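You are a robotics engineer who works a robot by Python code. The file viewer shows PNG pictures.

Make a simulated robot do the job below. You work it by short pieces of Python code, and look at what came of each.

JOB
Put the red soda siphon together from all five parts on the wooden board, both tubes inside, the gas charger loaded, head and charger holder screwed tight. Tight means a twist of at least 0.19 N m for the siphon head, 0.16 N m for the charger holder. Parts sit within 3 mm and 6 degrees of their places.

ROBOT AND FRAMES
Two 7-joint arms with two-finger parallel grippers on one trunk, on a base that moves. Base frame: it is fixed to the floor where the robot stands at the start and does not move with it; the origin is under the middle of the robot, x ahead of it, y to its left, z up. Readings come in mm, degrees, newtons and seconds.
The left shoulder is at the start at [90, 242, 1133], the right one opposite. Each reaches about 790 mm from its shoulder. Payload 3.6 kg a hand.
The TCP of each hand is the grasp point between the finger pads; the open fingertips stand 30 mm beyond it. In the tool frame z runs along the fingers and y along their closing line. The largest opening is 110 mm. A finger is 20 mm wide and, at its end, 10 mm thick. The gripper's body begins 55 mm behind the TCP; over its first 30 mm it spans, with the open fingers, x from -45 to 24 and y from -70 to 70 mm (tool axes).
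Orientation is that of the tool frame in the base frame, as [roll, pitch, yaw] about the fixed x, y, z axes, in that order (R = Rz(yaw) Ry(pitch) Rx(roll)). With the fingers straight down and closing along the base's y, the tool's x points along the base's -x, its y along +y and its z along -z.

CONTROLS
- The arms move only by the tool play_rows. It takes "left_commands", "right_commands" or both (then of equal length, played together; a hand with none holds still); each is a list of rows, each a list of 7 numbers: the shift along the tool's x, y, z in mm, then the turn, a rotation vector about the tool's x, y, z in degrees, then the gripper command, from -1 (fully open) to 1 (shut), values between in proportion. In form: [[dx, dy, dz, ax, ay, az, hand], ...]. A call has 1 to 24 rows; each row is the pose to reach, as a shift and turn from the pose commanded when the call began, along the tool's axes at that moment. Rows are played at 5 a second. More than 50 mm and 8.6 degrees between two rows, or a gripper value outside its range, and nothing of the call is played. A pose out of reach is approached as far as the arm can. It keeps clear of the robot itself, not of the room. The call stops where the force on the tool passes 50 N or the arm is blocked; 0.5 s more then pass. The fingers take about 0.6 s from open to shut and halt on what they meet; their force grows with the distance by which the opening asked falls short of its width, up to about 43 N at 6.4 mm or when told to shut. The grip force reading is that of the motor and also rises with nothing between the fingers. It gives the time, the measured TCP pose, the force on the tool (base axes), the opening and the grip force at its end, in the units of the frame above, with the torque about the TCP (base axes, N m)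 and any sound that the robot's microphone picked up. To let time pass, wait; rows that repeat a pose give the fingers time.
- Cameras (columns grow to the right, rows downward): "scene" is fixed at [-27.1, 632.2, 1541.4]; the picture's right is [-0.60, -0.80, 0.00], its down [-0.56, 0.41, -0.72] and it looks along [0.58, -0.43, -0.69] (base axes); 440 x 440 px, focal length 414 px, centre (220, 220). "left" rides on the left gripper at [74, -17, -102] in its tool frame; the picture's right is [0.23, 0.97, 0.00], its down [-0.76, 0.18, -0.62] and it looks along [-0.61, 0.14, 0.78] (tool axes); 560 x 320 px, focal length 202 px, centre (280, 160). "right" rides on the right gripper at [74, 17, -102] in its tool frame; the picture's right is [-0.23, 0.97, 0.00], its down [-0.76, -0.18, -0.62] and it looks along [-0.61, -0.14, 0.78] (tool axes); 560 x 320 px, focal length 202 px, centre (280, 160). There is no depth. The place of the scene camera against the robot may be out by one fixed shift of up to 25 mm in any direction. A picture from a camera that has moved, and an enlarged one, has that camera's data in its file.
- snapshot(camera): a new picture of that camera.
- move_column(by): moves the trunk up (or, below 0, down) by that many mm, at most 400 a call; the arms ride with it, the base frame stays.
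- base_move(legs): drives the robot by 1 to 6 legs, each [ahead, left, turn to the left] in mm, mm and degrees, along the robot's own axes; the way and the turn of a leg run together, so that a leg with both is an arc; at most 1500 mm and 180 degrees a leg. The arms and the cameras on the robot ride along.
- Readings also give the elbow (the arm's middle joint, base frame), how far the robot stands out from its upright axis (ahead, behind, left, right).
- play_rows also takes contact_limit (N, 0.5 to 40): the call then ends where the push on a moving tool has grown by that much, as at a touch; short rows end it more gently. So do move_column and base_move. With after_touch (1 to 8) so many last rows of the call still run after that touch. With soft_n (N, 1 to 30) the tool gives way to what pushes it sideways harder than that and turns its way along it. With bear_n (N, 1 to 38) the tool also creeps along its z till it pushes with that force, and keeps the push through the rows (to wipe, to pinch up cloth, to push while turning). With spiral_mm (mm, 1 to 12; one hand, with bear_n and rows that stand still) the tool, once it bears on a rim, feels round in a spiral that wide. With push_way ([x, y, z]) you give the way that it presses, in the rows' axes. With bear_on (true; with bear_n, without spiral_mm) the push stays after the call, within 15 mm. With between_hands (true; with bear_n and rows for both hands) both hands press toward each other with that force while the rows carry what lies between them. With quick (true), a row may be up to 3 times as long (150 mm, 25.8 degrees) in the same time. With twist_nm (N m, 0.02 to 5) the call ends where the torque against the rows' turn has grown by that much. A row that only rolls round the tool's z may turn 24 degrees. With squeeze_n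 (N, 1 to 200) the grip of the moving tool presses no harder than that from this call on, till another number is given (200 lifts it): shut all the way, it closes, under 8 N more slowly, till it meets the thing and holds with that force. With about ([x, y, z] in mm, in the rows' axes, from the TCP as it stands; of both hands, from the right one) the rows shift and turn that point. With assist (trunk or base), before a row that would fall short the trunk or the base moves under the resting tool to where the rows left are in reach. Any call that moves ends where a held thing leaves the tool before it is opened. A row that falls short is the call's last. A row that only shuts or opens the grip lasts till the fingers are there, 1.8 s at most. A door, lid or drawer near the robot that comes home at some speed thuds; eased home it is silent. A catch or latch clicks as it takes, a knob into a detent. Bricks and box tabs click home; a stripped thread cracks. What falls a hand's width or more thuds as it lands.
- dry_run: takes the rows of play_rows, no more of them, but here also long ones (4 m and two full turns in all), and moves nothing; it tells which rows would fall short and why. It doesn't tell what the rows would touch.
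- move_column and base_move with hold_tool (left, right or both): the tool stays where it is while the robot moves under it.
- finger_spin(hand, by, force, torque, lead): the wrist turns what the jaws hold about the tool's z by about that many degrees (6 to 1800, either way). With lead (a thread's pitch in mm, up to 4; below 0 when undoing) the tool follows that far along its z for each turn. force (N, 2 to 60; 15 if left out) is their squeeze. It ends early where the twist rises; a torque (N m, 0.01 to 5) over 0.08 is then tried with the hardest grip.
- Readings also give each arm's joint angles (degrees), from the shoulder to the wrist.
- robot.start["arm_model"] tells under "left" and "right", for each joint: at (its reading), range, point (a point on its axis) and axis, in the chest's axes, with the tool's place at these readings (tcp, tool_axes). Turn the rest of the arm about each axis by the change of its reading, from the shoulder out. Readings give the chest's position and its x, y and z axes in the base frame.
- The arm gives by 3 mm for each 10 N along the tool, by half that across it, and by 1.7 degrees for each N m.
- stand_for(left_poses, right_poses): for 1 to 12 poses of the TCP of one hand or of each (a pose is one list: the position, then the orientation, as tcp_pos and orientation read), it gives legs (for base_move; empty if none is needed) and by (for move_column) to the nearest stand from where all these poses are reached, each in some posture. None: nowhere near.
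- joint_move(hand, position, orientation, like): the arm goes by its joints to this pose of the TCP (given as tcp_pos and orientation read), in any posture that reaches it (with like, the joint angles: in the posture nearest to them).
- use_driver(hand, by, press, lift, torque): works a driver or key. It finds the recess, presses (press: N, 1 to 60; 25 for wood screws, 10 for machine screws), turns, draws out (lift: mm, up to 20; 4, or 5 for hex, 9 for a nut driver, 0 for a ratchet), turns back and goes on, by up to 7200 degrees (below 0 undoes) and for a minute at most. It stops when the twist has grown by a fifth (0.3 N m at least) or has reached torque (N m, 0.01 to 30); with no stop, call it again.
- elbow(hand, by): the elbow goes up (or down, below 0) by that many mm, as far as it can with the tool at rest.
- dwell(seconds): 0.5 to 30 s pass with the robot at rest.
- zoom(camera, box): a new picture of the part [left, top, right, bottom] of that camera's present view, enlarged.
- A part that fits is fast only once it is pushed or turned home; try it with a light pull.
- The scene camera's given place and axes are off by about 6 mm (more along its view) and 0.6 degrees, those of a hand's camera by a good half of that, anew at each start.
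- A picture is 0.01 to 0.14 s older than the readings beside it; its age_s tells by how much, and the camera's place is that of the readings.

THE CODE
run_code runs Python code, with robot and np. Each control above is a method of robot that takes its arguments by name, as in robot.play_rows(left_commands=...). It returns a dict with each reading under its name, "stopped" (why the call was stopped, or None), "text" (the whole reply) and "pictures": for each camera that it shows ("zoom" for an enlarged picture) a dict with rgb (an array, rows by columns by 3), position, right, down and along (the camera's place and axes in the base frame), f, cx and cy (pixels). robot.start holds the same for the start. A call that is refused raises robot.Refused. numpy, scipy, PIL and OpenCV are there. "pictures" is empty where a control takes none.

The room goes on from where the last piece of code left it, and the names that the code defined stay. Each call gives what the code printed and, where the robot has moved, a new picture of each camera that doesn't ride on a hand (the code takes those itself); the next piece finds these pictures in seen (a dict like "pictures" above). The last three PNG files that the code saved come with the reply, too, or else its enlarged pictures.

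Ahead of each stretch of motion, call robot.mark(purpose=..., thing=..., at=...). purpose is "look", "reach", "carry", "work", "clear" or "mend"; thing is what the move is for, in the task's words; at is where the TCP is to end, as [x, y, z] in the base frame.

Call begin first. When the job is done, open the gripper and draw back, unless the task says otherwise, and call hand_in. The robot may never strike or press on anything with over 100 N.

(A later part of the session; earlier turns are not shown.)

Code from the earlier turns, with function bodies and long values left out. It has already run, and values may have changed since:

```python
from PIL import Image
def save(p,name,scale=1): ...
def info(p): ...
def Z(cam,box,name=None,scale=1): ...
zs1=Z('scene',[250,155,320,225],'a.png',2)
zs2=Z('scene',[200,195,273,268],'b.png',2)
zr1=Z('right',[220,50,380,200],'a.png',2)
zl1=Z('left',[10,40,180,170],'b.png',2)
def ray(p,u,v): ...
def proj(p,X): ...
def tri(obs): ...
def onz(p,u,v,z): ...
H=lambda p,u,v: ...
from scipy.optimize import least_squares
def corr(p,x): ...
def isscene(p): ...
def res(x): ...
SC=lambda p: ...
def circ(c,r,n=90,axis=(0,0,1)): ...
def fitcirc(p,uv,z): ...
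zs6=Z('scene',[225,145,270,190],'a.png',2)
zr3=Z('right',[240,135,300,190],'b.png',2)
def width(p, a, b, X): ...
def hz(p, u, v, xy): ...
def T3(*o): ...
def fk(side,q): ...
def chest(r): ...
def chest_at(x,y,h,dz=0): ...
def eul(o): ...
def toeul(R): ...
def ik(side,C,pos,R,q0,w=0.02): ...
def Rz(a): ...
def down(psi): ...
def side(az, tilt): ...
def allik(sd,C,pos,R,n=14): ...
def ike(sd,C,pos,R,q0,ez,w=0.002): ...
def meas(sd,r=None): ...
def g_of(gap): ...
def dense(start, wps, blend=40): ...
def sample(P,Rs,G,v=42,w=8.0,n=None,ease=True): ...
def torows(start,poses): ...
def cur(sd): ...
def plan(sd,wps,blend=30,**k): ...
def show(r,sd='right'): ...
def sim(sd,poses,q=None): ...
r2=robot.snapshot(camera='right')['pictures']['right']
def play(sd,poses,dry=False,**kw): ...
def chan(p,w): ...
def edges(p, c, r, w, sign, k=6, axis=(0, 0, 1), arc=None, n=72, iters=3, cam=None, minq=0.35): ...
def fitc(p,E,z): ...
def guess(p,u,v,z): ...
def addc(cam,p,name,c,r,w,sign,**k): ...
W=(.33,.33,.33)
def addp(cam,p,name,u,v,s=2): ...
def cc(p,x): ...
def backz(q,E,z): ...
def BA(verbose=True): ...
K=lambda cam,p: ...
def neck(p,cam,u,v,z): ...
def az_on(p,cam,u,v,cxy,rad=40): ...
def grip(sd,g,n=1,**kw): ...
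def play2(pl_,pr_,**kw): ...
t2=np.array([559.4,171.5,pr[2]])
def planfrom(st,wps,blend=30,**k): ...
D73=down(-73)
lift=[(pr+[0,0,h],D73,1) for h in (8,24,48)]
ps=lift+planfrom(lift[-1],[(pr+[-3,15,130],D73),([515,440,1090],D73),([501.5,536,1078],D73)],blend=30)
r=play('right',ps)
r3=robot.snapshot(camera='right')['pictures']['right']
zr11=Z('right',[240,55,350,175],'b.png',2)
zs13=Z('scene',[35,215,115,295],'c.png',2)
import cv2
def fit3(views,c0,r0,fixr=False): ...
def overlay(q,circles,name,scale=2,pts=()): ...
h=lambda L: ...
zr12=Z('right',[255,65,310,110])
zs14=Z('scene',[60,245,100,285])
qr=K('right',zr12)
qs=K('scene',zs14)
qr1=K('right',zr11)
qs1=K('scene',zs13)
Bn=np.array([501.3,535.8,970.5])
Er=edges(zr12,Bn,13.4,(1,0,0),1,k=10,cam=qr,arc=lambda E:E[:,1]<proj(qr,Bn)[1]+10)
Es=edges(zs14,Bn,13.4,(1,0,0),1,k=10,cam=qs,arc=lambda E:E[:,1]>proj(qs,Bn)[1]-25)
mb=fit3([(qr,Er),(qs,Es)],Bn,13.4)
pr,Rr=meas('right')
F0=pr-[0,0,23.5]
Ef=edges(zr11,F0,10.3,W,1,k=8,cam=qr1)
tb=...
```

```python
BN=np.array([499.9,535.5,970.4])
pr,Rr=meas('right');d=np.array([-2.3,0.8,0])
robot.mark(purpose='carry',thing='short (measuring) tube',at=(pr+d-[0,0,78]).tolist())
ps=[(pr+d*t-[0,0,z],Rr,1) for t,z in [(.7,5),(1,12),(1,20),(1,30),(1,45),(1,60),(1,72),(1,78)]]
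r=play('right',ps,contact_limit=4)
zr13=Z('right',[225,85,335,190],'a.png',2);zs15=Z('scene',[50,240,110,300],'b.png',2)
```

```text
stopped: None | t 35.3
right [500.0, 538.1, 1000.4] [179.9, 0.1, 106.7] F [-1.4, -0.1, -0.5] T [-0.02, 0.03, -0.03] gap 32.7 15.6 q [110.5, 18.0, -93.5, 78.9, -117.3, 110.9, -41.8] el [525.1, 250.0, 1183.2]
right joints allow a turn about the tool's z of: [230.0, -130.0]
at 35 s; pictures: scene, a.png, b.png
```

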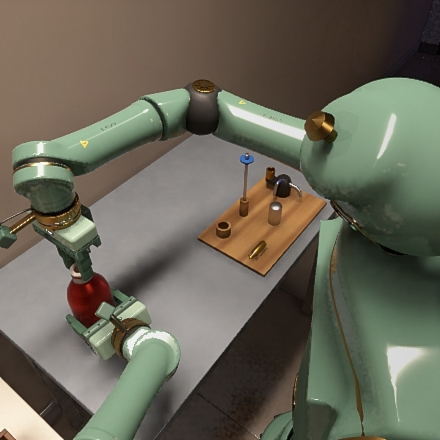

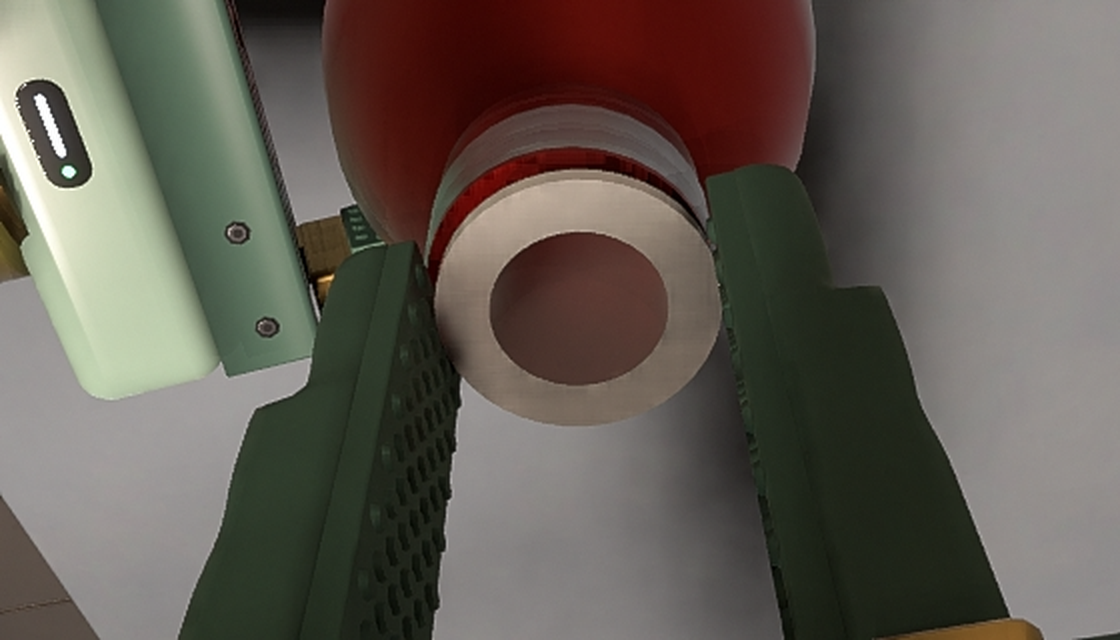

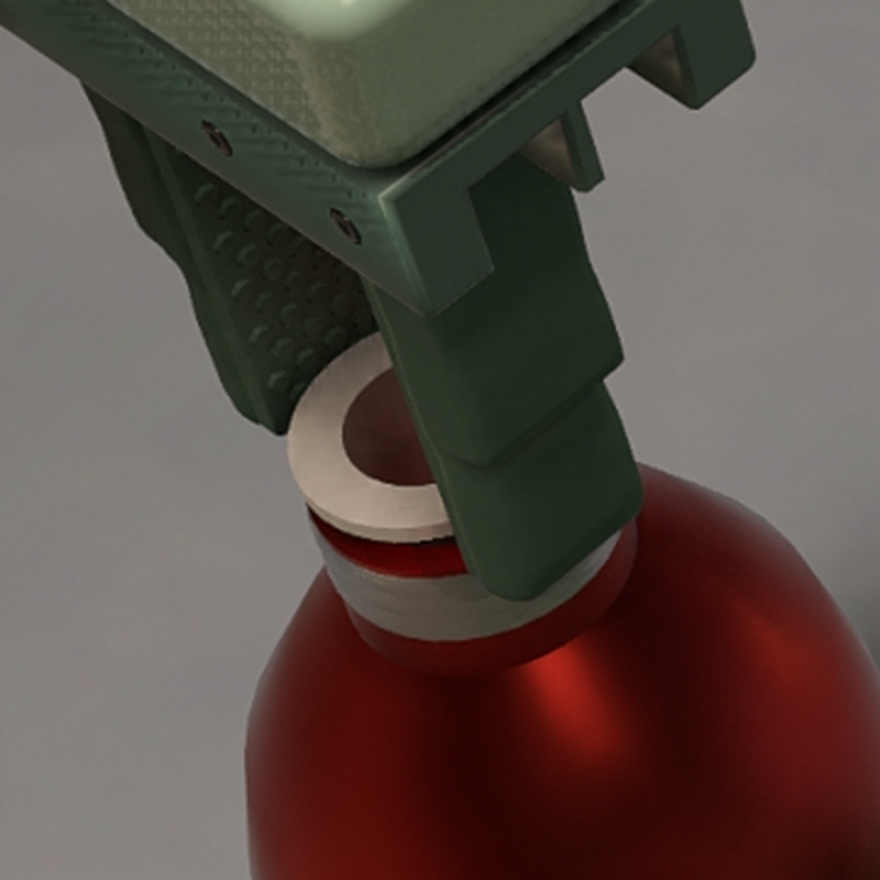

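```python
robot.mark(purpose='clear',thing='short (measuring) tube',at=meas('right')[0].tolist())
r=grip('right',g_of(44))
zr14=Z('right',[225,85,335,190],'a.png',2);zs16=Z('scene',[50,240,110,300],'b.png',2)
q=K('right',zr14);E=edges(zr14,BN+[0,0,2],10.3,W,1,k=10,cam=q);print('flange',fit3([(q,E)],BN,10.3,True),fitc(q,E,972.4))
zs17=Z('scene',[215,145,285,225],'c.png',2)
qs=K('scene',zs6)
print('stand top',tri([H(K('scene',zs2),536,58),H(K('right',zr1),643,458),H(K('left',zl1),504,410),H(K('right',r2),611,341)]))
for z in (966,968,970): print(z,fitcirc(qs,[(290,272),(345,197),(530,205),(568,268),(425,347)],z))
```

```text
stopped: None | t 35.9
right [499.8, 537.6, 999.9] [179.9, 0.1, 106.7] F [0.1, -0.2, 0.1] T [-0.03, -0.03, 0.0] gap 44.0 0.0 q [110.5, 18.1, -93.5, 79.1, -117.3, 110.9, -41.7] el [528.0, 251.4, 1182.0]
right joints allow a turn about the tool's z of: [230.0, -130.0]
flange (array([500.9, 536.8, 972.7,  10.3]), 0.03) [500.9 536.6  10.3]
stand top (array([584.3,  84.4, 841.1]), [0.1, 0.4, 0.7, 0.5])
966 [588.3  80.   17.1]
968 [586.2  81.9  17.1]
970 [584.   83.8  17. ]
at 36 s; pictures: scene, a.png, b.png, c.png
```

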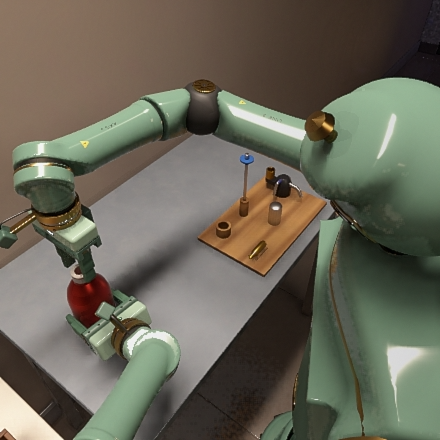

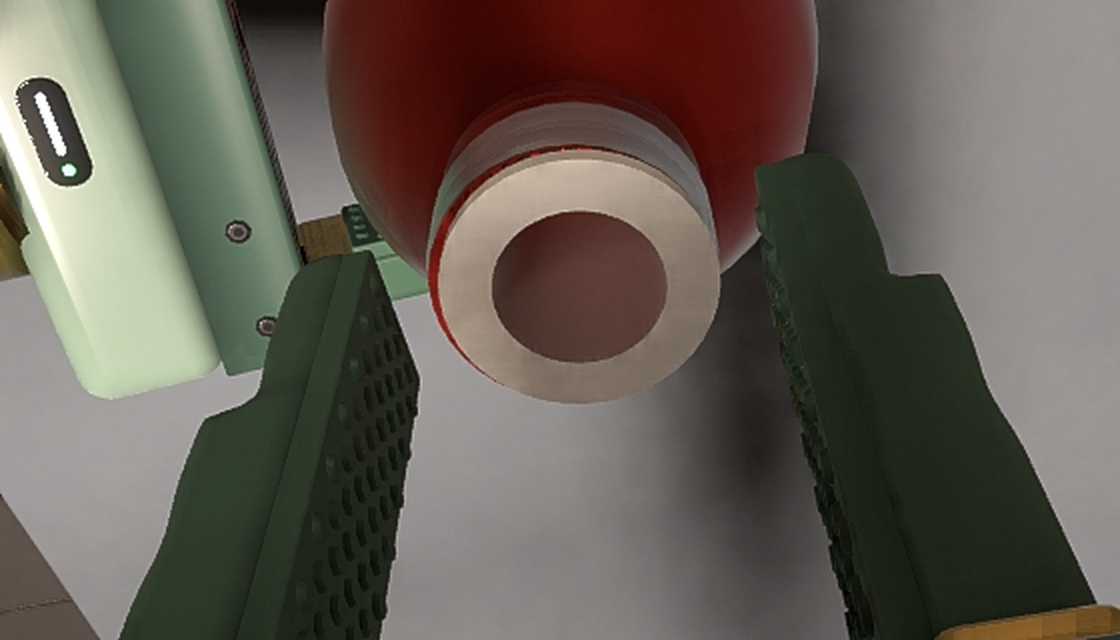

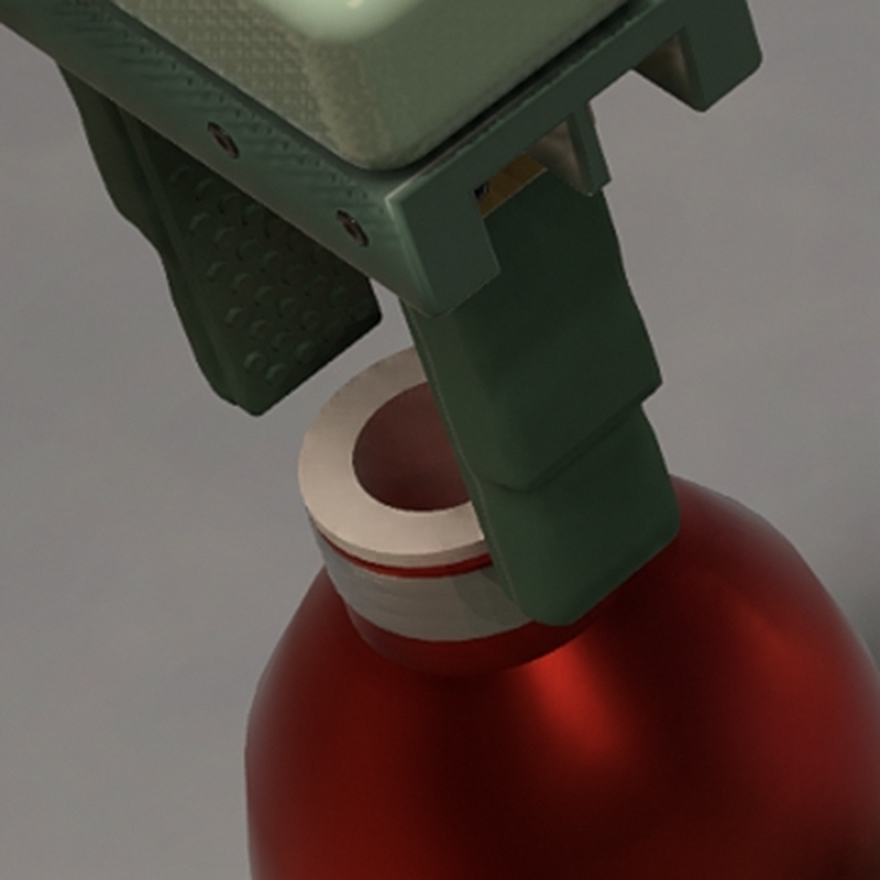

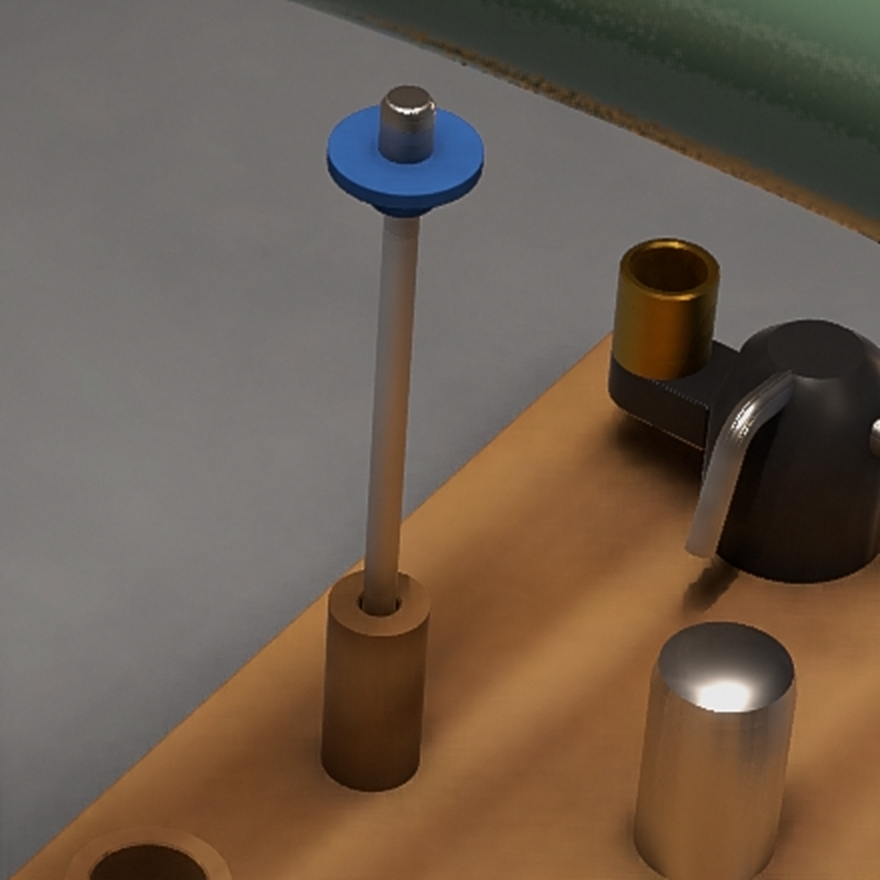

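```python
pr,Rr=meas('right')
robot.mark(purpose='reach',thing='long riser tube',at=[584.3,84,1030])
ps=plan('right',[(pr+[0,0,40],D73,g_of(44)),([560,250,1065],D73,g_of(34)),([580,105,1050],D73,g_of(30)),([584.3,84,1030],D73,g_of(30))],blend=18)
print(len(ps));r=play('right',ps)
zr15=Z('right',[240,75,340,170],'a.png',2);zs18=Z('scene',[220,120,280,180],'b.png',2)
r4=robot.snapshot(camera='right')['pictures']['right']; save(r4,'c.png',2)
```

```text
14
stopped: None | t 39.4
right [585.4, 83.9, 1028.5] [180.0, -0.2, 107.2] F [-0.6, 0.5, 0.1] T [-0.03, -0.01, 0.0] gap 29.9 0.1 q [130.6, 99.7, -98.1, 121.3, -138.6, 142.2, -99.5] el [438.3, -142.8, 1114.8]
right joints allow a turn about the tool's z of: [290.0, -70.0]
at 39 s; pictures: scene, a.png, b.png, c.png
```

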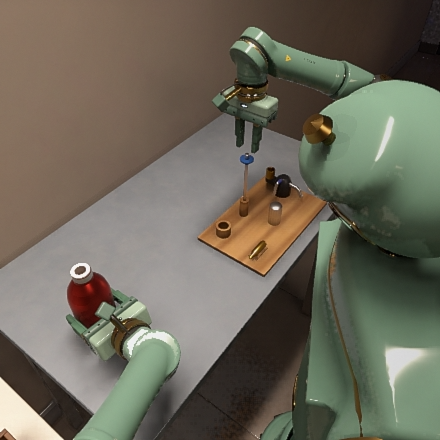

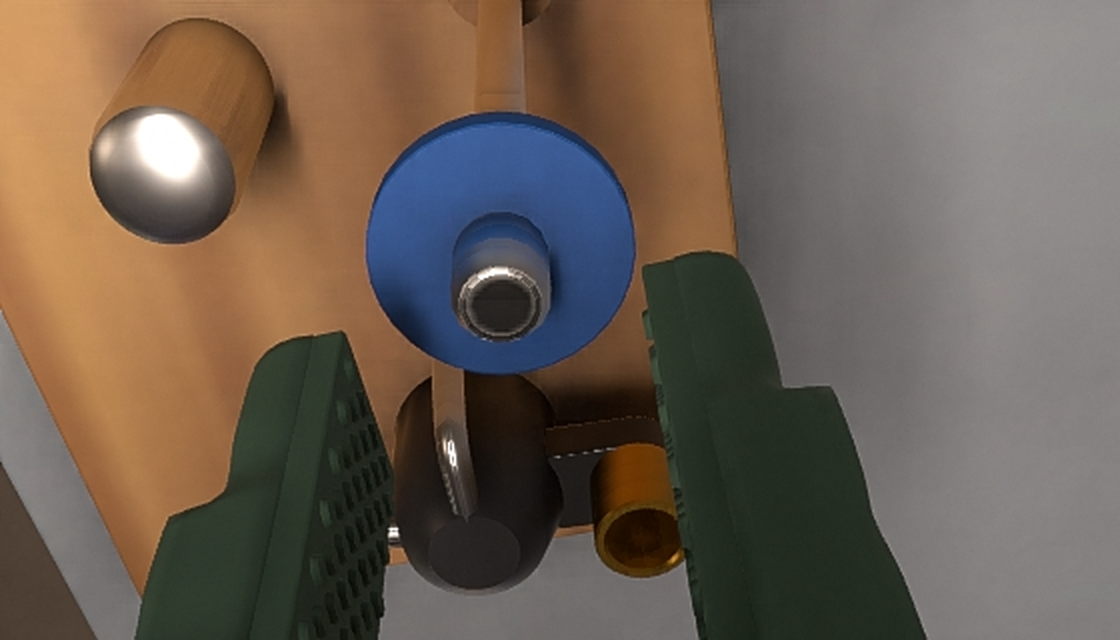

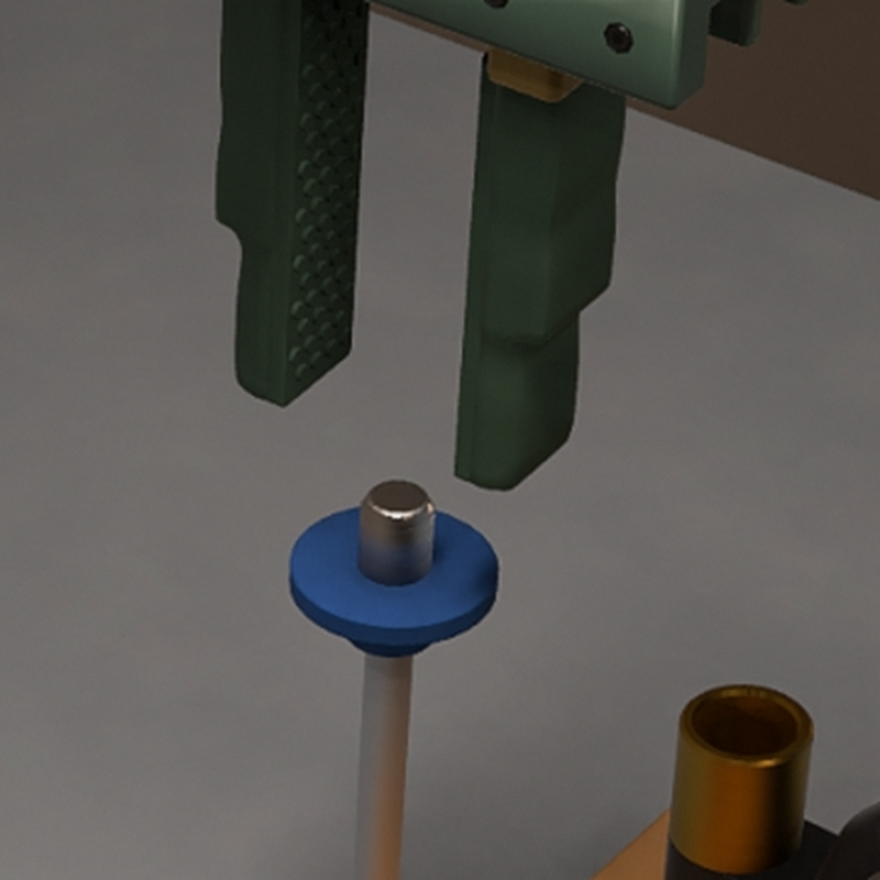

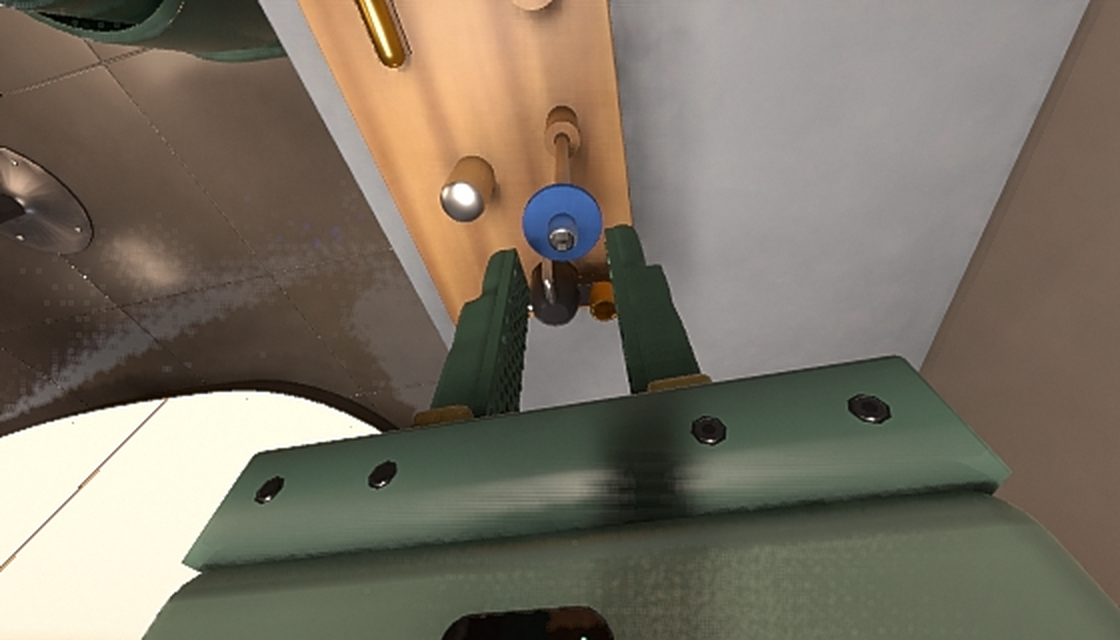

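```python
qr=K('right',zr15);qs=K('scene',zs18)
dv=[(qr,h([(367,250),(380,190),(420,142),(500,120),(580,145),(622,190),(635,245),(610,320),(560,362),(500,374),(430,355),(385,310)])),(qs,h([(290,570),(305,535),(345,510),(450,516),(485,540),(498,570),(470,610),(430,625),(390,629),(340,620),(305,598)]))]
disc=fit3(dv,[584,84,969],17);print('disc',disc)
top=tri([H(qr,501,303),H(qs,398,496)]);print('stub top',top)
print('head top',tri([H(qr,474,553),H(K('scene',zs1),428,273),H(K('right',zr3),480,410)]),'sock',tri([H(qr,641,540),H(K('scene',zs1),262,180),H(K('right',zr3),577,552)]))
DS=disc[0][:3];tgt=np.r_[DS[:2],DS[2]+29+1.5];print(tgt)
g=g_of(24)
ps=[(tgt,D73,g)]+[(tgt+[0,0,z],D73,1) for z in (20,60)]
ps+=planfrom(ps[-1],[(tgt+[-5,30,200],D73),([505,500,1205],D73),([500,536,1195],D73)],blend=30)
print(len(ps));play('right',ps,dry=True);sim('right',ps)
```

```text
disc (array([584.6,  83. , 969. ,  16.9]), 0.69)
stub top (array([584.4,  83.3, 982.9]), [0.4, 0.4])
head top (array([587.3, -57.3, 847.9]), [0.8, 0.3, 0.6]) sock (array([629. , -46.7, 852.6]), [0.9, 0.3, 0.6])
[584.6  83.  999.5]
19
19 rows: right hand would fall short: row 15, 16, 17, 18, 19 (row 15: joint 2 at its end (1 is at the shoulder); short by 10.0 mm and 0.0 degrees; another posture of the arm reaches the last pose; with assist the robot looks for a place from which the rows are in reach)
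0 [585.  83. 999.] [ 131.  102. -103.  123. -137.  135.  -95.] 0.0 [ 431. -148. 1108.]
3 [ 584.   88. 1080.] [ 128.   95.  -87.  117. -149.  161. -113.] 0.0 [ 454. -131. 1133.]
4 [ 583.   96. 1118.] [  50.   94.   -6.  114. -146.  164. -114.] 1.2 [ 459. -124. 1164.]
6 [ 579.  118. 1192.] [  17.  110.   28.  105. -124.  152. -105.] 0.0 [ 449. -104. 1250.]
9 [ 557.  231. 1201.] [ -10.  122.   52.  103. -104.  134.  -79.] 0.0 [ 478.  -31. 1296.]
12 [ 535.  346. 1203.] [-25. 139.  63.  93. -95. 124. -64.] 0.0 [ 492.   67. 1325.]
14 [ 520.  422. 1204.] [ -45.  147.   89.   84. -117.  140.  -65.] 7.4 [ 522.  146. 1283.]
15 [ 513.  460. 1204.] [ -47.  147.   90.   86. -112.  133.  -58.] 38.2 [ 524.  148. 1278.]
16 [ 506.  498. 1203.] [ -48.  147.   90.   88. -109.  125.  -52.] 68.5 [ 526.  149. 1274.]
17 [ 502.  525. 1198.] [ -49.  147.   90.   89. -107.  120.  -49.] 88.5 [ 528.  151. 1269.]
18 [ 500.  536. 1195.] [ -49.  147.   90.   89. -106.  118.  -47.] 96.7 [ 529.  152. 1266.]
at 39 s; pictures: scene
```

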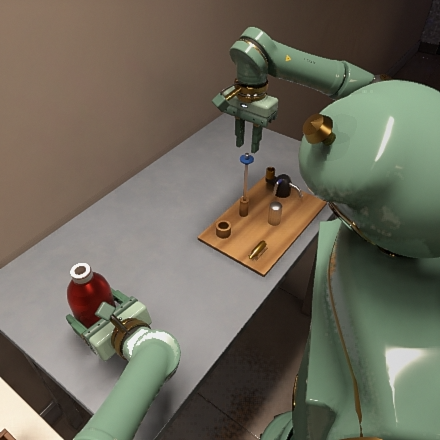

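```python
tgt=np.array([584.5,83.2,999.5])
ps=[(tgt,D73,g)]+[(tgt+[0,0,z],D73,1) for z in (15,40,60)]
ps+=planfrom(ps[-1],[([550,240,1075],D73),([515,430,1200],D73),([500,536,1197],D73)],blend=30)
print(len(ps));play('right',ps,dry=True);sim('right',ps)
```

```text
18
18 rows: every row is in reach
0 [ 584.   83. 1000.] [ 131.  101. -103.  123. -137.  135.  -95.] 0.0 [ 431. -148. 1108.]
3 [ 584.   83. 1060.] [ 129.   97.  -91.  119. -144.  153. -107.] 0.0 [ 445. -138. 1125.]
6 [ 563.  181. 1069.] [ 127.   82.  -91.  121. -127.  139.  -78.] 0.0 [ 497.  -83. 1161.]
9 [ 541.  289. 1107.] [ 124.   61.  -86.  113. -121.  137.  -63.] 0.0 [ 541.   15. 1202.]
12 [ 523.  387. 1171.] [ 130.   40.  -86.   94. -121.  141.  -63.] 0.0 [ 538.  118. 1254.]
15 [ 506.  497. 1198.] [ 131.   18.  -89.   67. -121.  141.  -68.] 0.0 [ 497.  228. 1282.]
17 [ 500.  536. 1197.] [ 131.    9.  -91.   55. -122.  140.  -71.] 0.0 [ 473.  267. 1283.]
at 39 s; pictures: scene
```

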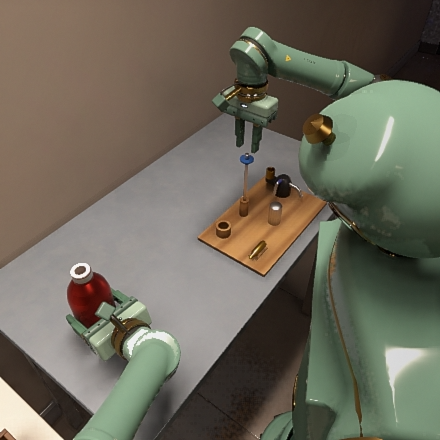

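```python
pr,Rr=meas('right')
robot.mark(purpose='reach',thing='long riser tube',at=tgt.tolist())
ps=[(pr+(tgt-pr)*t,D73,g_of(gp)) for t,gp in [(.3,28),(.65,26),(.9,24),(1,24)]]
r=play('right',ps)
zr16=Z('right',[240,95,330,175],'a.png',2)
q=K('right',zr16);E=edges(zr16,DS,16.9,(-1,0,1),-1,k=8,cam=q);f=fitc(q,E,969);pr,Rr=meas('right');print(len(E),f,pr)
if np.linalg.norm(f[:2]-pr[:2])<2.5:
    r=grip('right',1,squeeze_n=22)
    zr17=Z('right',[240,95,330,175],'b.png',2);zs19=Z('scene',[220,120,280,180],'c.png',2)
```

```text
stopped: None | t 40.8
right [583.7, 84.1, 1001.0] [180.0, -0.3, 106.8] F [-0.5, -0.6, 4.8] T [-0.01, 0.06, 0.0] gap 25.0 0.3 q [129.7, 101.7, -102.3, 122.8, -135.9, 134.4, -94.2] el [429.5, -148.8, 1112.8]
right joints allow a turn about the tool's z of: [280.0, -80.0]
41 [587.   84.4  17. ] [ 583.7   84.1 1001. ]
at 41 s; pictures: scene, a.png
```

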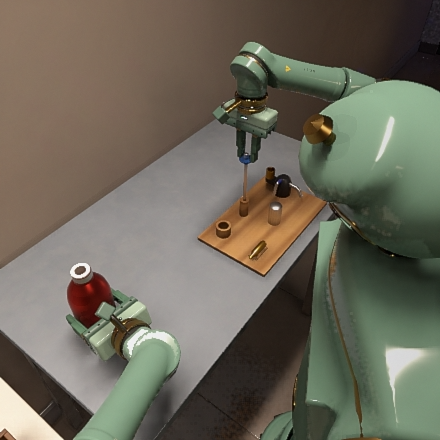

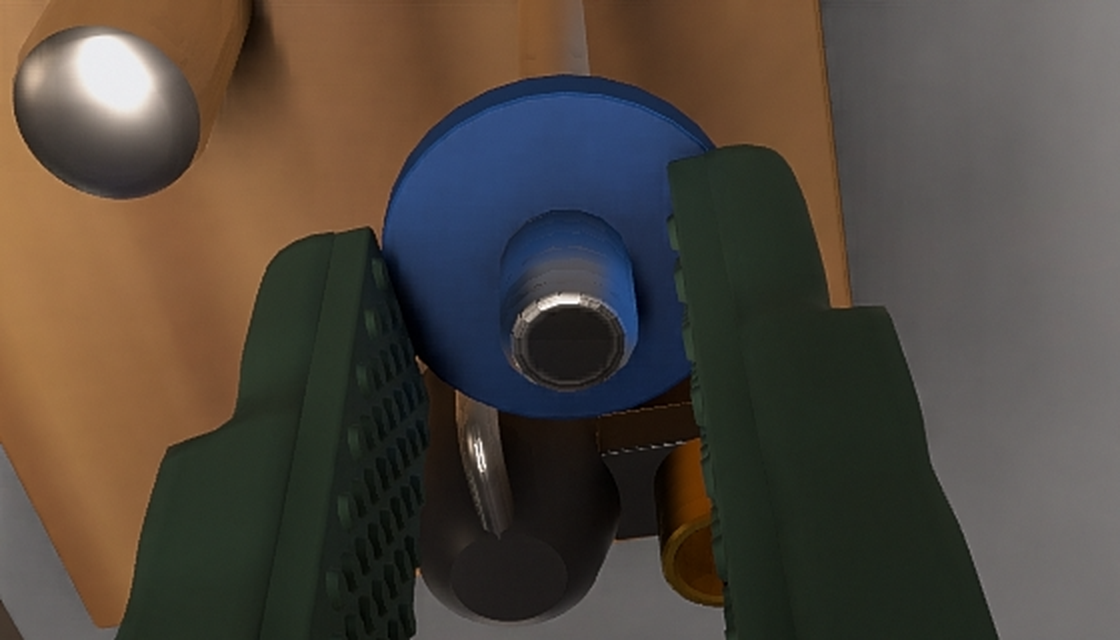

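```python
pr,Rr=meas('right');t2=pr+[0.8,-0.3,2.6]
r=play('right',[(t2,Rr,g_of(24)),(t2,Rr,1)],squeeze_n=22)
zr17=Z('right',[240,95,330,175],'a.png',2);zs19=Z('scene',[210,140,290,220],'b.png',2)
```

```text
stopped: None | t 42.3
right [585.2, 82.7, 1003.0] [-179.9, -0.2, 106.7] F [0.7, -0.3, 0.9] T [-0.09, 0.03, 0.01] gap 10.5 21.2 q [129.3, 101.5, -101.6, 122.4, -136.2, 134.9, -94.8] el [429.6, -149.4, 1108.8]
right joints allow a turn about the tool's z of: [280.0, -80.0]
at 42 s; pictures: scene, a.png, b.png
```

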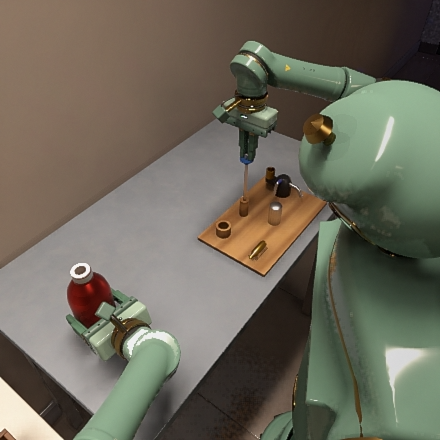

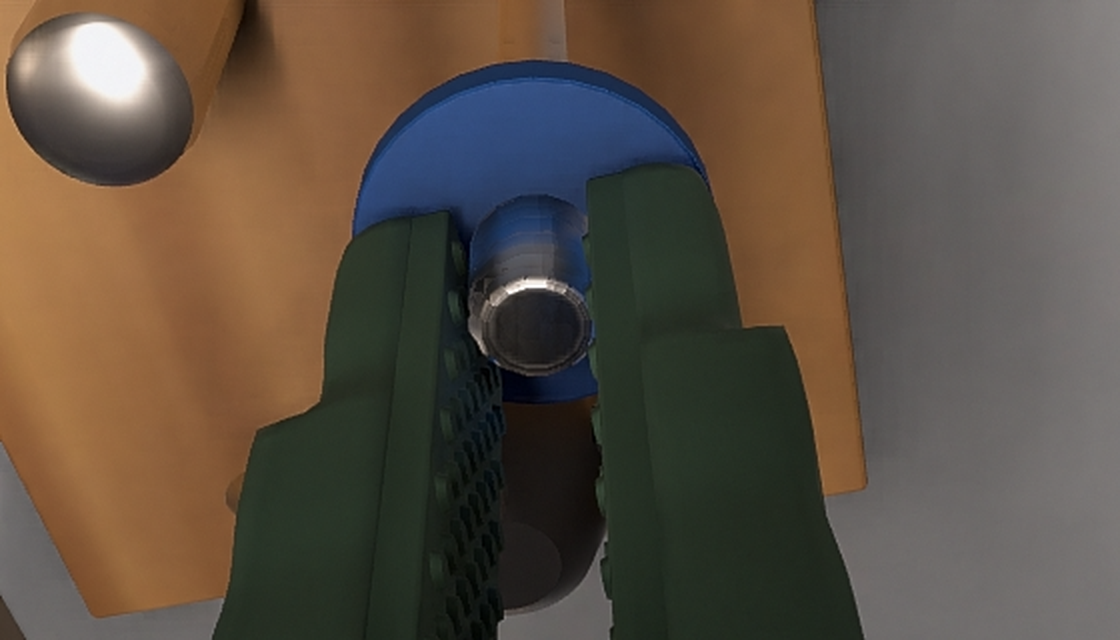

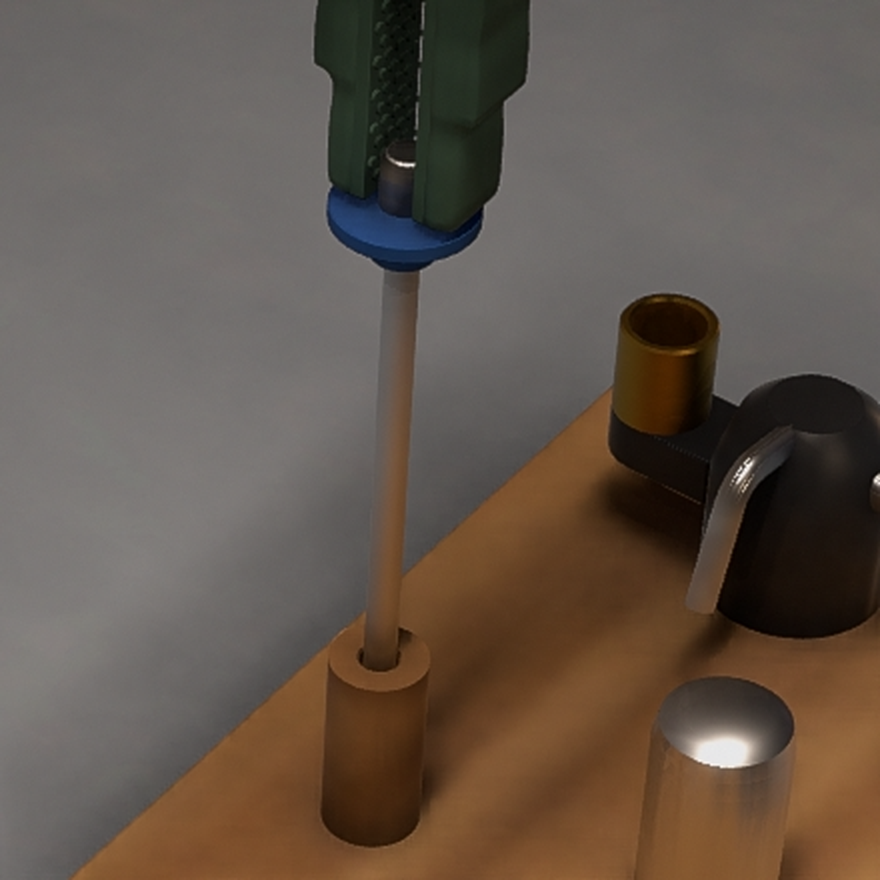

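```python
pr,Rr=meas('right')
robot.mark(purpose='carry',thing='long riser tube',at=[500.5,536,1202])
ps=[(pr+[0,0,z],D73,1) for z in (8,24,45,62)]
ps+=planfrom(ps[-1],[([550,240,1080],D73),([515,430,1206],D73),([500.5,536,1202],D73)],blend=30)
d=play('right',ps,dry=True)
if 'every row' in d['text']:
    r=play('right',ps)
    zr18=Z('right',[245,30,335,170],'a.png',2);zs20=Z('scene',[0,150,150,300],'b.png',2);zs21=Z('scene',[55,240,105,290],'c.png',2)
```

```text
18 rows: every row is in reach
stopped: None | t 46.2
right [497.4, 535.6, 1199.3] [-179.9, 0.3, 107.1] F [-0.1, -0.7, -0.1] T [-0.02, -0.04, -0.01] gap 10.5 21.4 q [131.2, 9.1, -93.0, 55.9, -118.6, 138.2, -69.7] el [470.4, 264.9, 1289.5]
right joints allow a turn about the tool's z of: [260.0, -100.0]
at 46 s; pictures: scene, a.png, b.png, c.png
```

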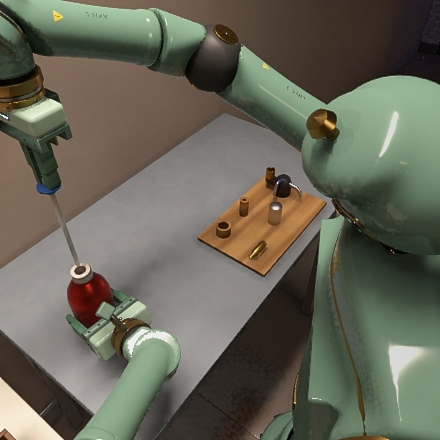

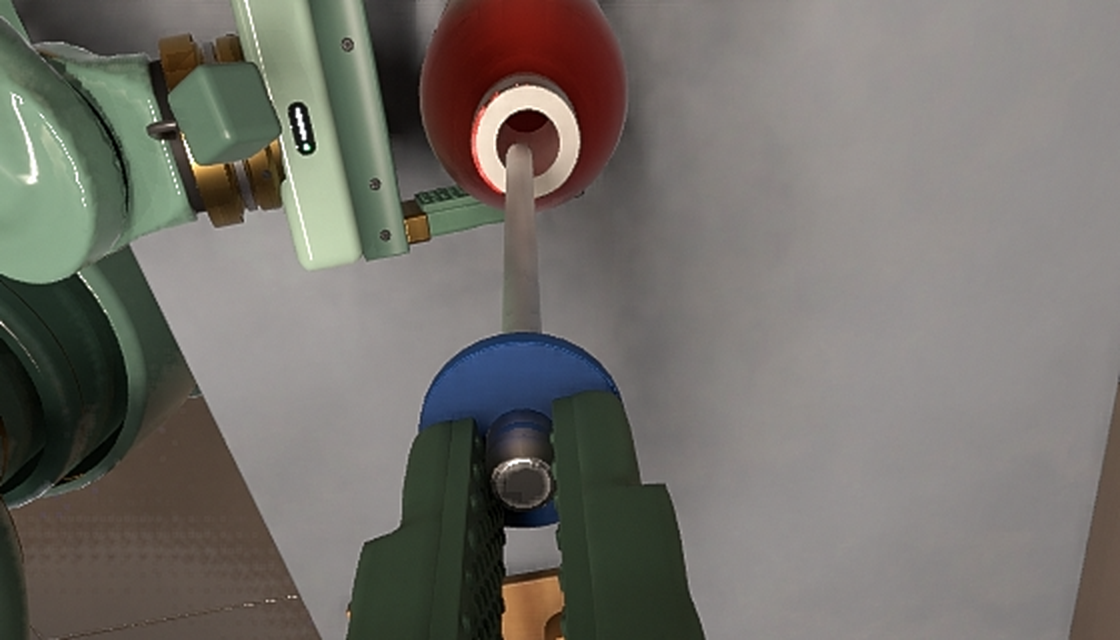

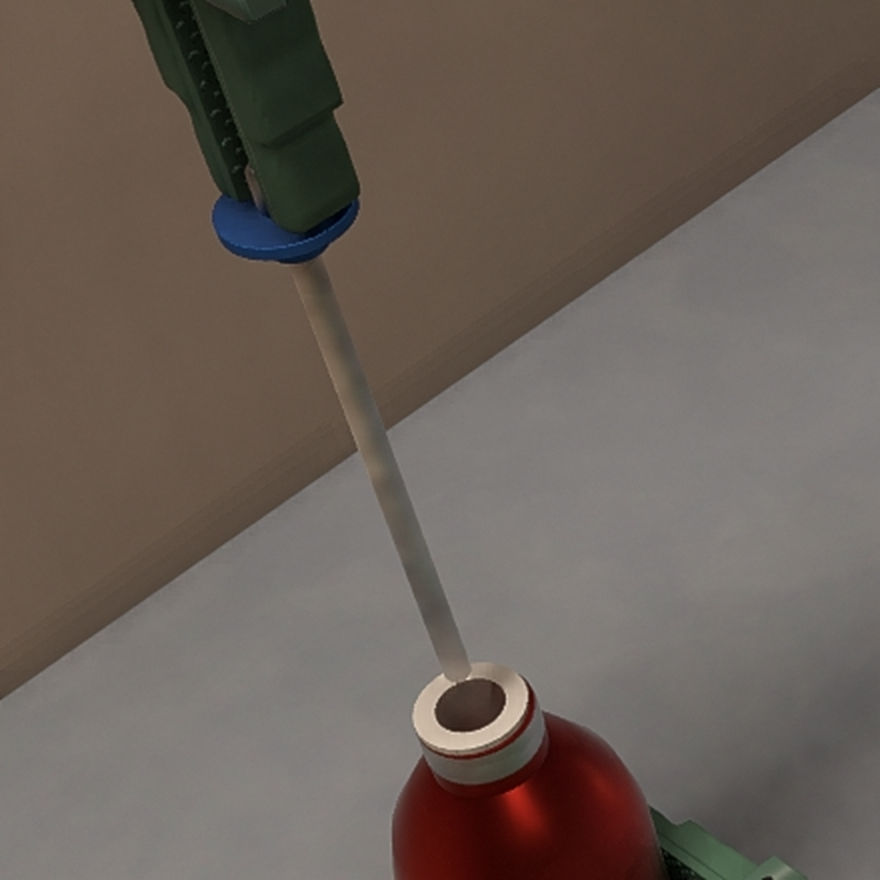

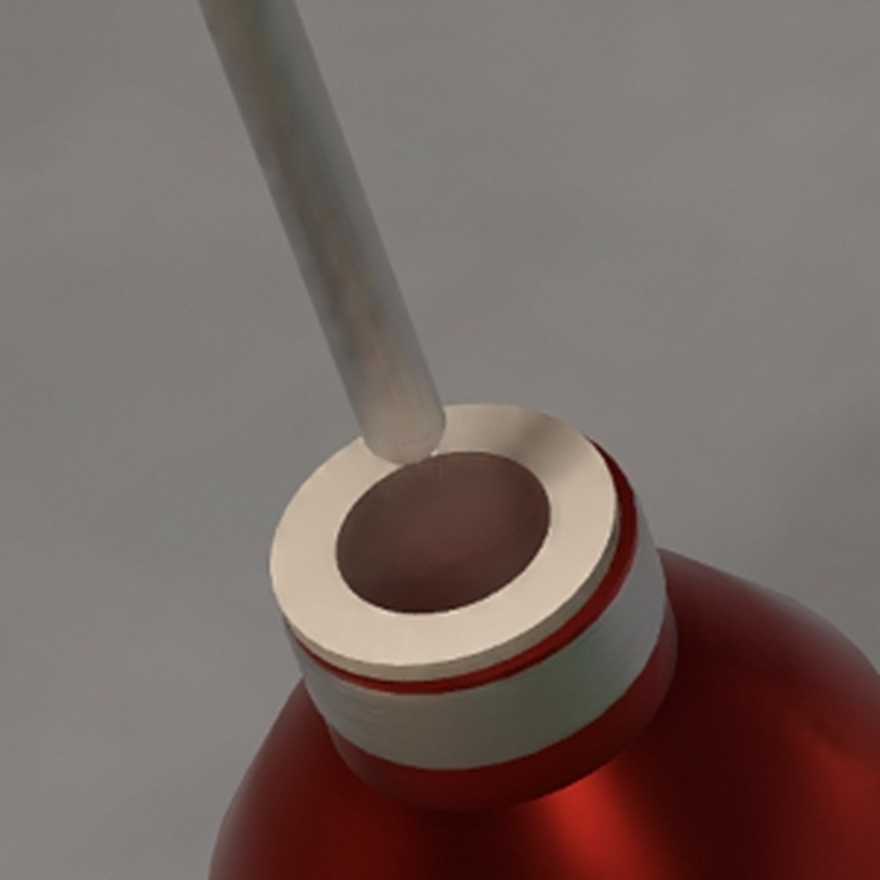

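```python
zr19=Z('right',[265,45,305,80],'a.png',2)
qr=K('right',zr19);qs=K('scene',zs21);qr1=K('right',zr18);qs1=K('scene',zs20)
F0=np.array([500.7,536.4,972.5])
Er=edges(zr19,F0,10.3,W,1,k=14,cam=qr);Es=edges(zs21,F0,10.3,W,1,k=8,cam=qs)
fb=fit3([(qr,Er),(qs,Es)],F0,10.3);print('bore',fb,len(Er),len(Es),fitc(qr,Er,972.5),fitc(qs,Es,972.5))
tip=tri([H(qr1,519,158),H(qs,403,432)]);print('tip',tip)
dsc=fit3([(qr1,h([(420,420),(432,385),(470,352),(520,340),(570,352),(605,380),(530,527)])),(qs1,h([(212,217),(222,238),(255,250),(300,246),(335,232),(358,205)]))],[498,535,1167],16.9);print('disc',dsc)
print(meas('right')[0])
```

```text
bore (array([499.9, 536.1, 973.6,  10.4]), 0.1) 57 68 [499.9 535.8  10.4] [500.9 536.1  10.4]
tip (array([497. , 536.7, 992.5]), [0.4, 0.4])
disc (array([ 496.8,  536.9, 1167.4,   17. ]), 0.38)
[ 497.4  535.6 1199.3]
at 46 s; pictures: a.png
```

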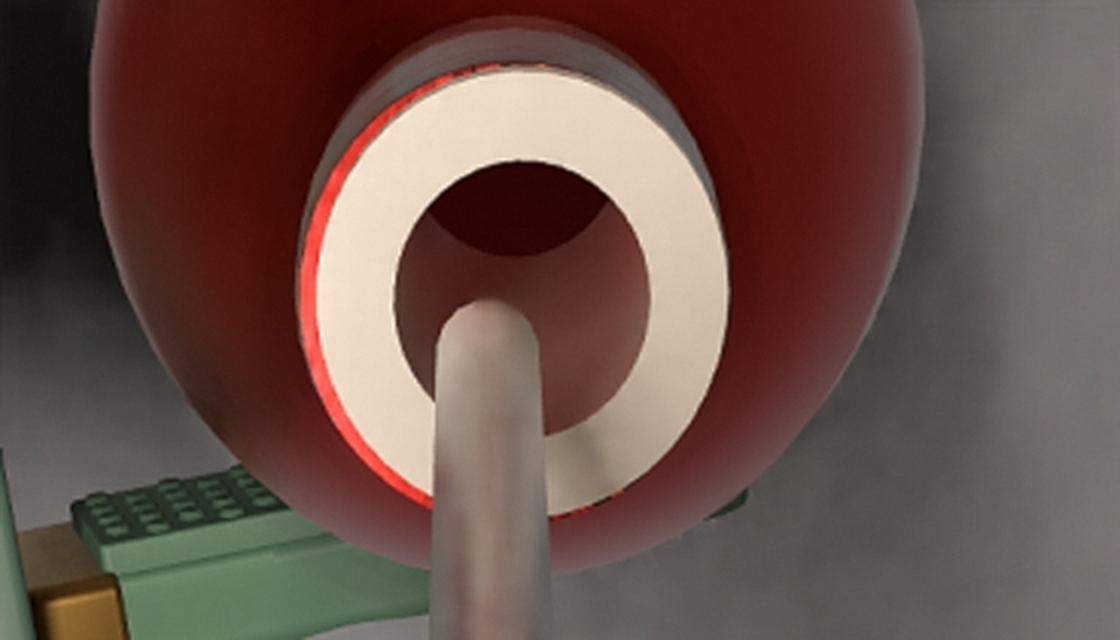

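```python
pr,Rr=meas('right');d=np.array([3.2,-0.7,0])
robot.mark(purpose='carry',thing='long riser tube',at=(pr+d-[0,0,192]).tolist())
ps=[(pr+d*t-[0,0,z],Rr,1) for t,z in [(.8,5),(1,14),(1,28),(1,48),(1,72),(1,96),(1,120),(1,142),(1,160),(1,170)]]
r=play('right',ps)
zr20=Z('right',[240,80,330,170],'a.png',2);zs22=Z('scene',[50,240,105,295],'b.png',2)
```

```text
stopped: None | t 48.6
right [502.8, 536.7, 1029.6] [180.0, 0.2, 107.1] F [-0.4, 0.3, -0.5] T [-0.01, 0.01, -0.02] gap 10.5 21.3 q [110.6, 17.8, -87.4, 77.4, -123.7, 120.1, -47.6] el [526.5, 253.7, 1183.1]
right joints allow a turn about the tool's z of: [240.0, -130.0]
at 49 s; pictures: scene, a.png, b.png
```

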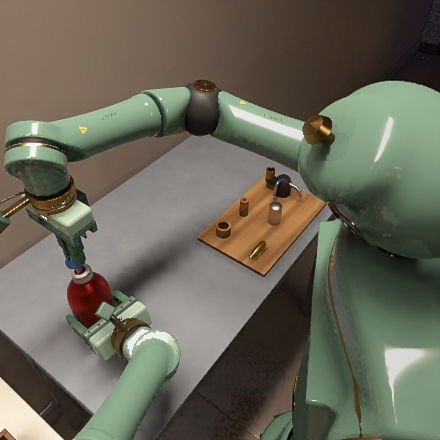

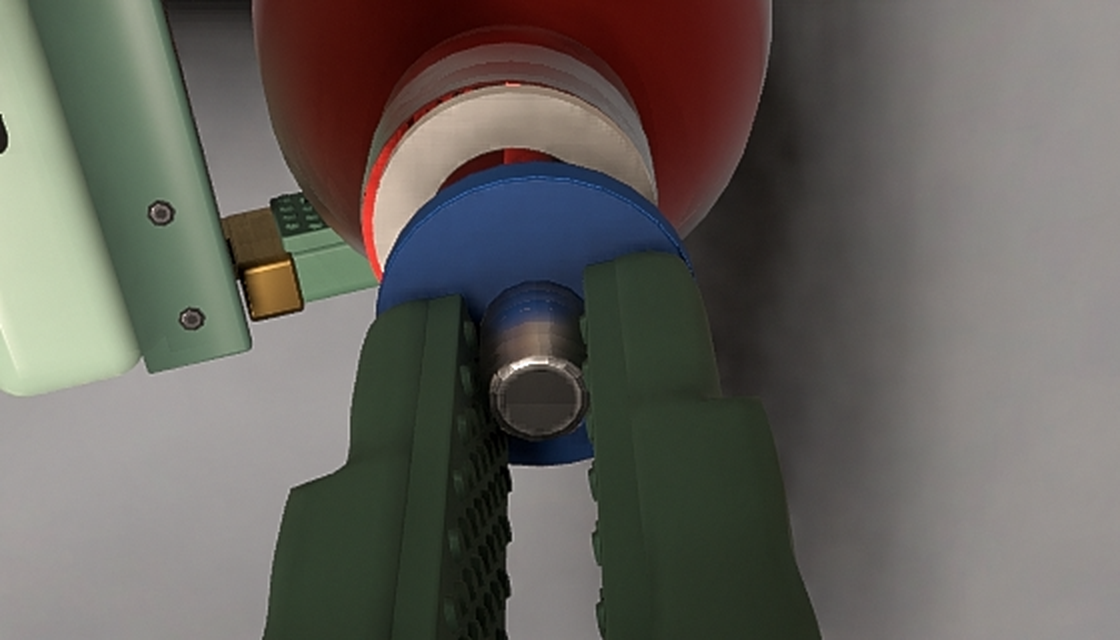

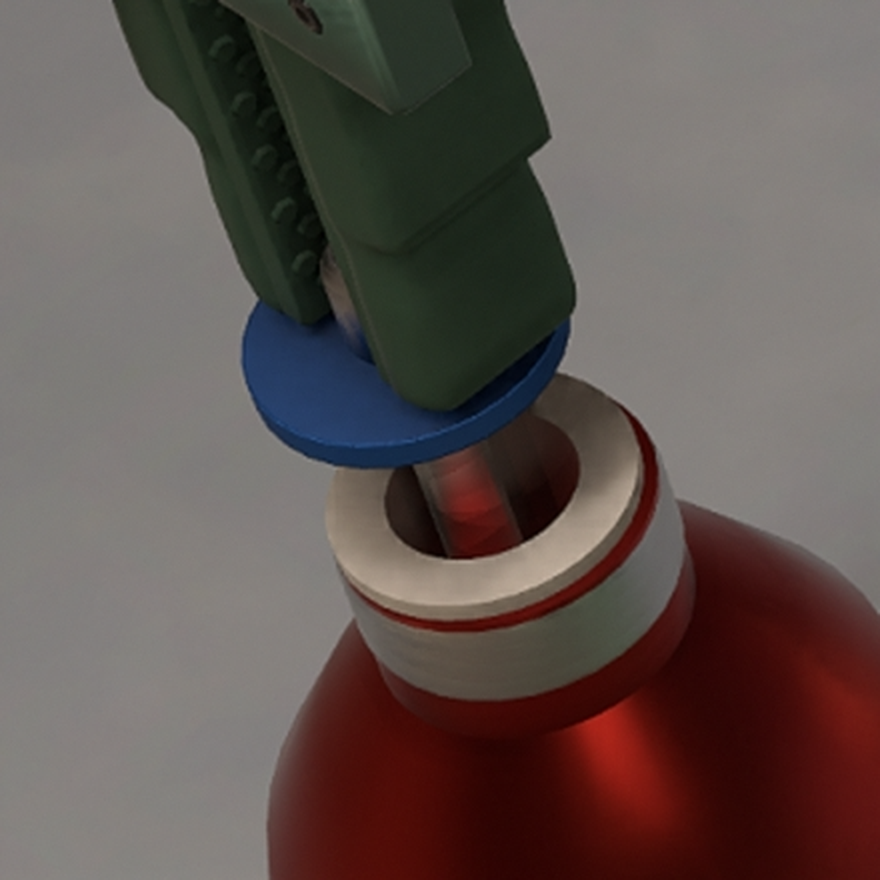

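```python
qr=K('right',zr20);qs=K('scene',zs22)
dsc=fit3([(qr,h([(378,310),(392,262),(440,205),(490,182),(535,176),(590,185),(650,222),(685,268),(550,465)])),(qs,h([(242,357),(247,325),(262,405),(300,435),(360,447),(420,438),(490,408),(545,362),(570,320)]))],[502,536,997],16.9);print('disc',dsc)
fo=fit3([(qr,h([(374,230),(388,180),(425,128),(470,102),(515,94),(570,104),(620,138),(652,190)])),(qs,h([(326,520),(340,560),(380,594),(440,605),(510,592),(580,552),(625,500),(640,450),(622,408),(580,378)]))],F0,16.8);print('flange',fo)
d=np.r_[(fo[0][:2]+BN[:2])/2-dsc[0][:2],0];print(d,dsc[0][2]-3-fo[0][2])
```

```text
disc (array([502.2, 538.4, 998.5,  16.7]), 0.85)
flange (array([500.2, 536.7, 973.6,  16.9]), 0.55)
[-2.2 -2.3  0. ] 21.88478301318571
at 49 s; pictures: none, as the robot has not moved
```

```python
pr,Rr=meas('right');d=np.array([-2.1,-1.9,0])
ps=[(pr+d*t-[0,0,z],Rr,1) for t,z in [(.8,3),(1,7),(1,12),(1,16),(1,19),(1,21),(1,22.5),(1,24),(1,25.5),(1,27)]]
r=play('right',ps,contact_limit=7)
zr21=Z('right',[240,80,330,170],'a.png',2);zs23=Z('scene',[50,240,105,295],'b.png',2)
```

```text
stopped: stopped in row 10 (right hand): the force on the tool changed by as much as was asked; the commanded pose now lies on the row's line, as far along as the tool got | t 51.2
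right [499.7, 535.8, 1006.8] [179.8, 0.0, 107.0] F [0.0, -0.4, 2.4] T [0.08, 0.0, -0.02] gap 10.5 21.4 q [108.0, 18.5, -87.5, 79.7, -124.5, 117.8, -45.0] el [531.2, 248.6, 1168.4]
right joints allow a turn about the tool's z of: [230.0, -130.0]
stopped in row 10 (right hand): the force on the tool changed by as much as was asked; the commanded pose now lies on the row's line, as far along as the tool got
at 51 s; pictures: scene, a.png, b.png
```

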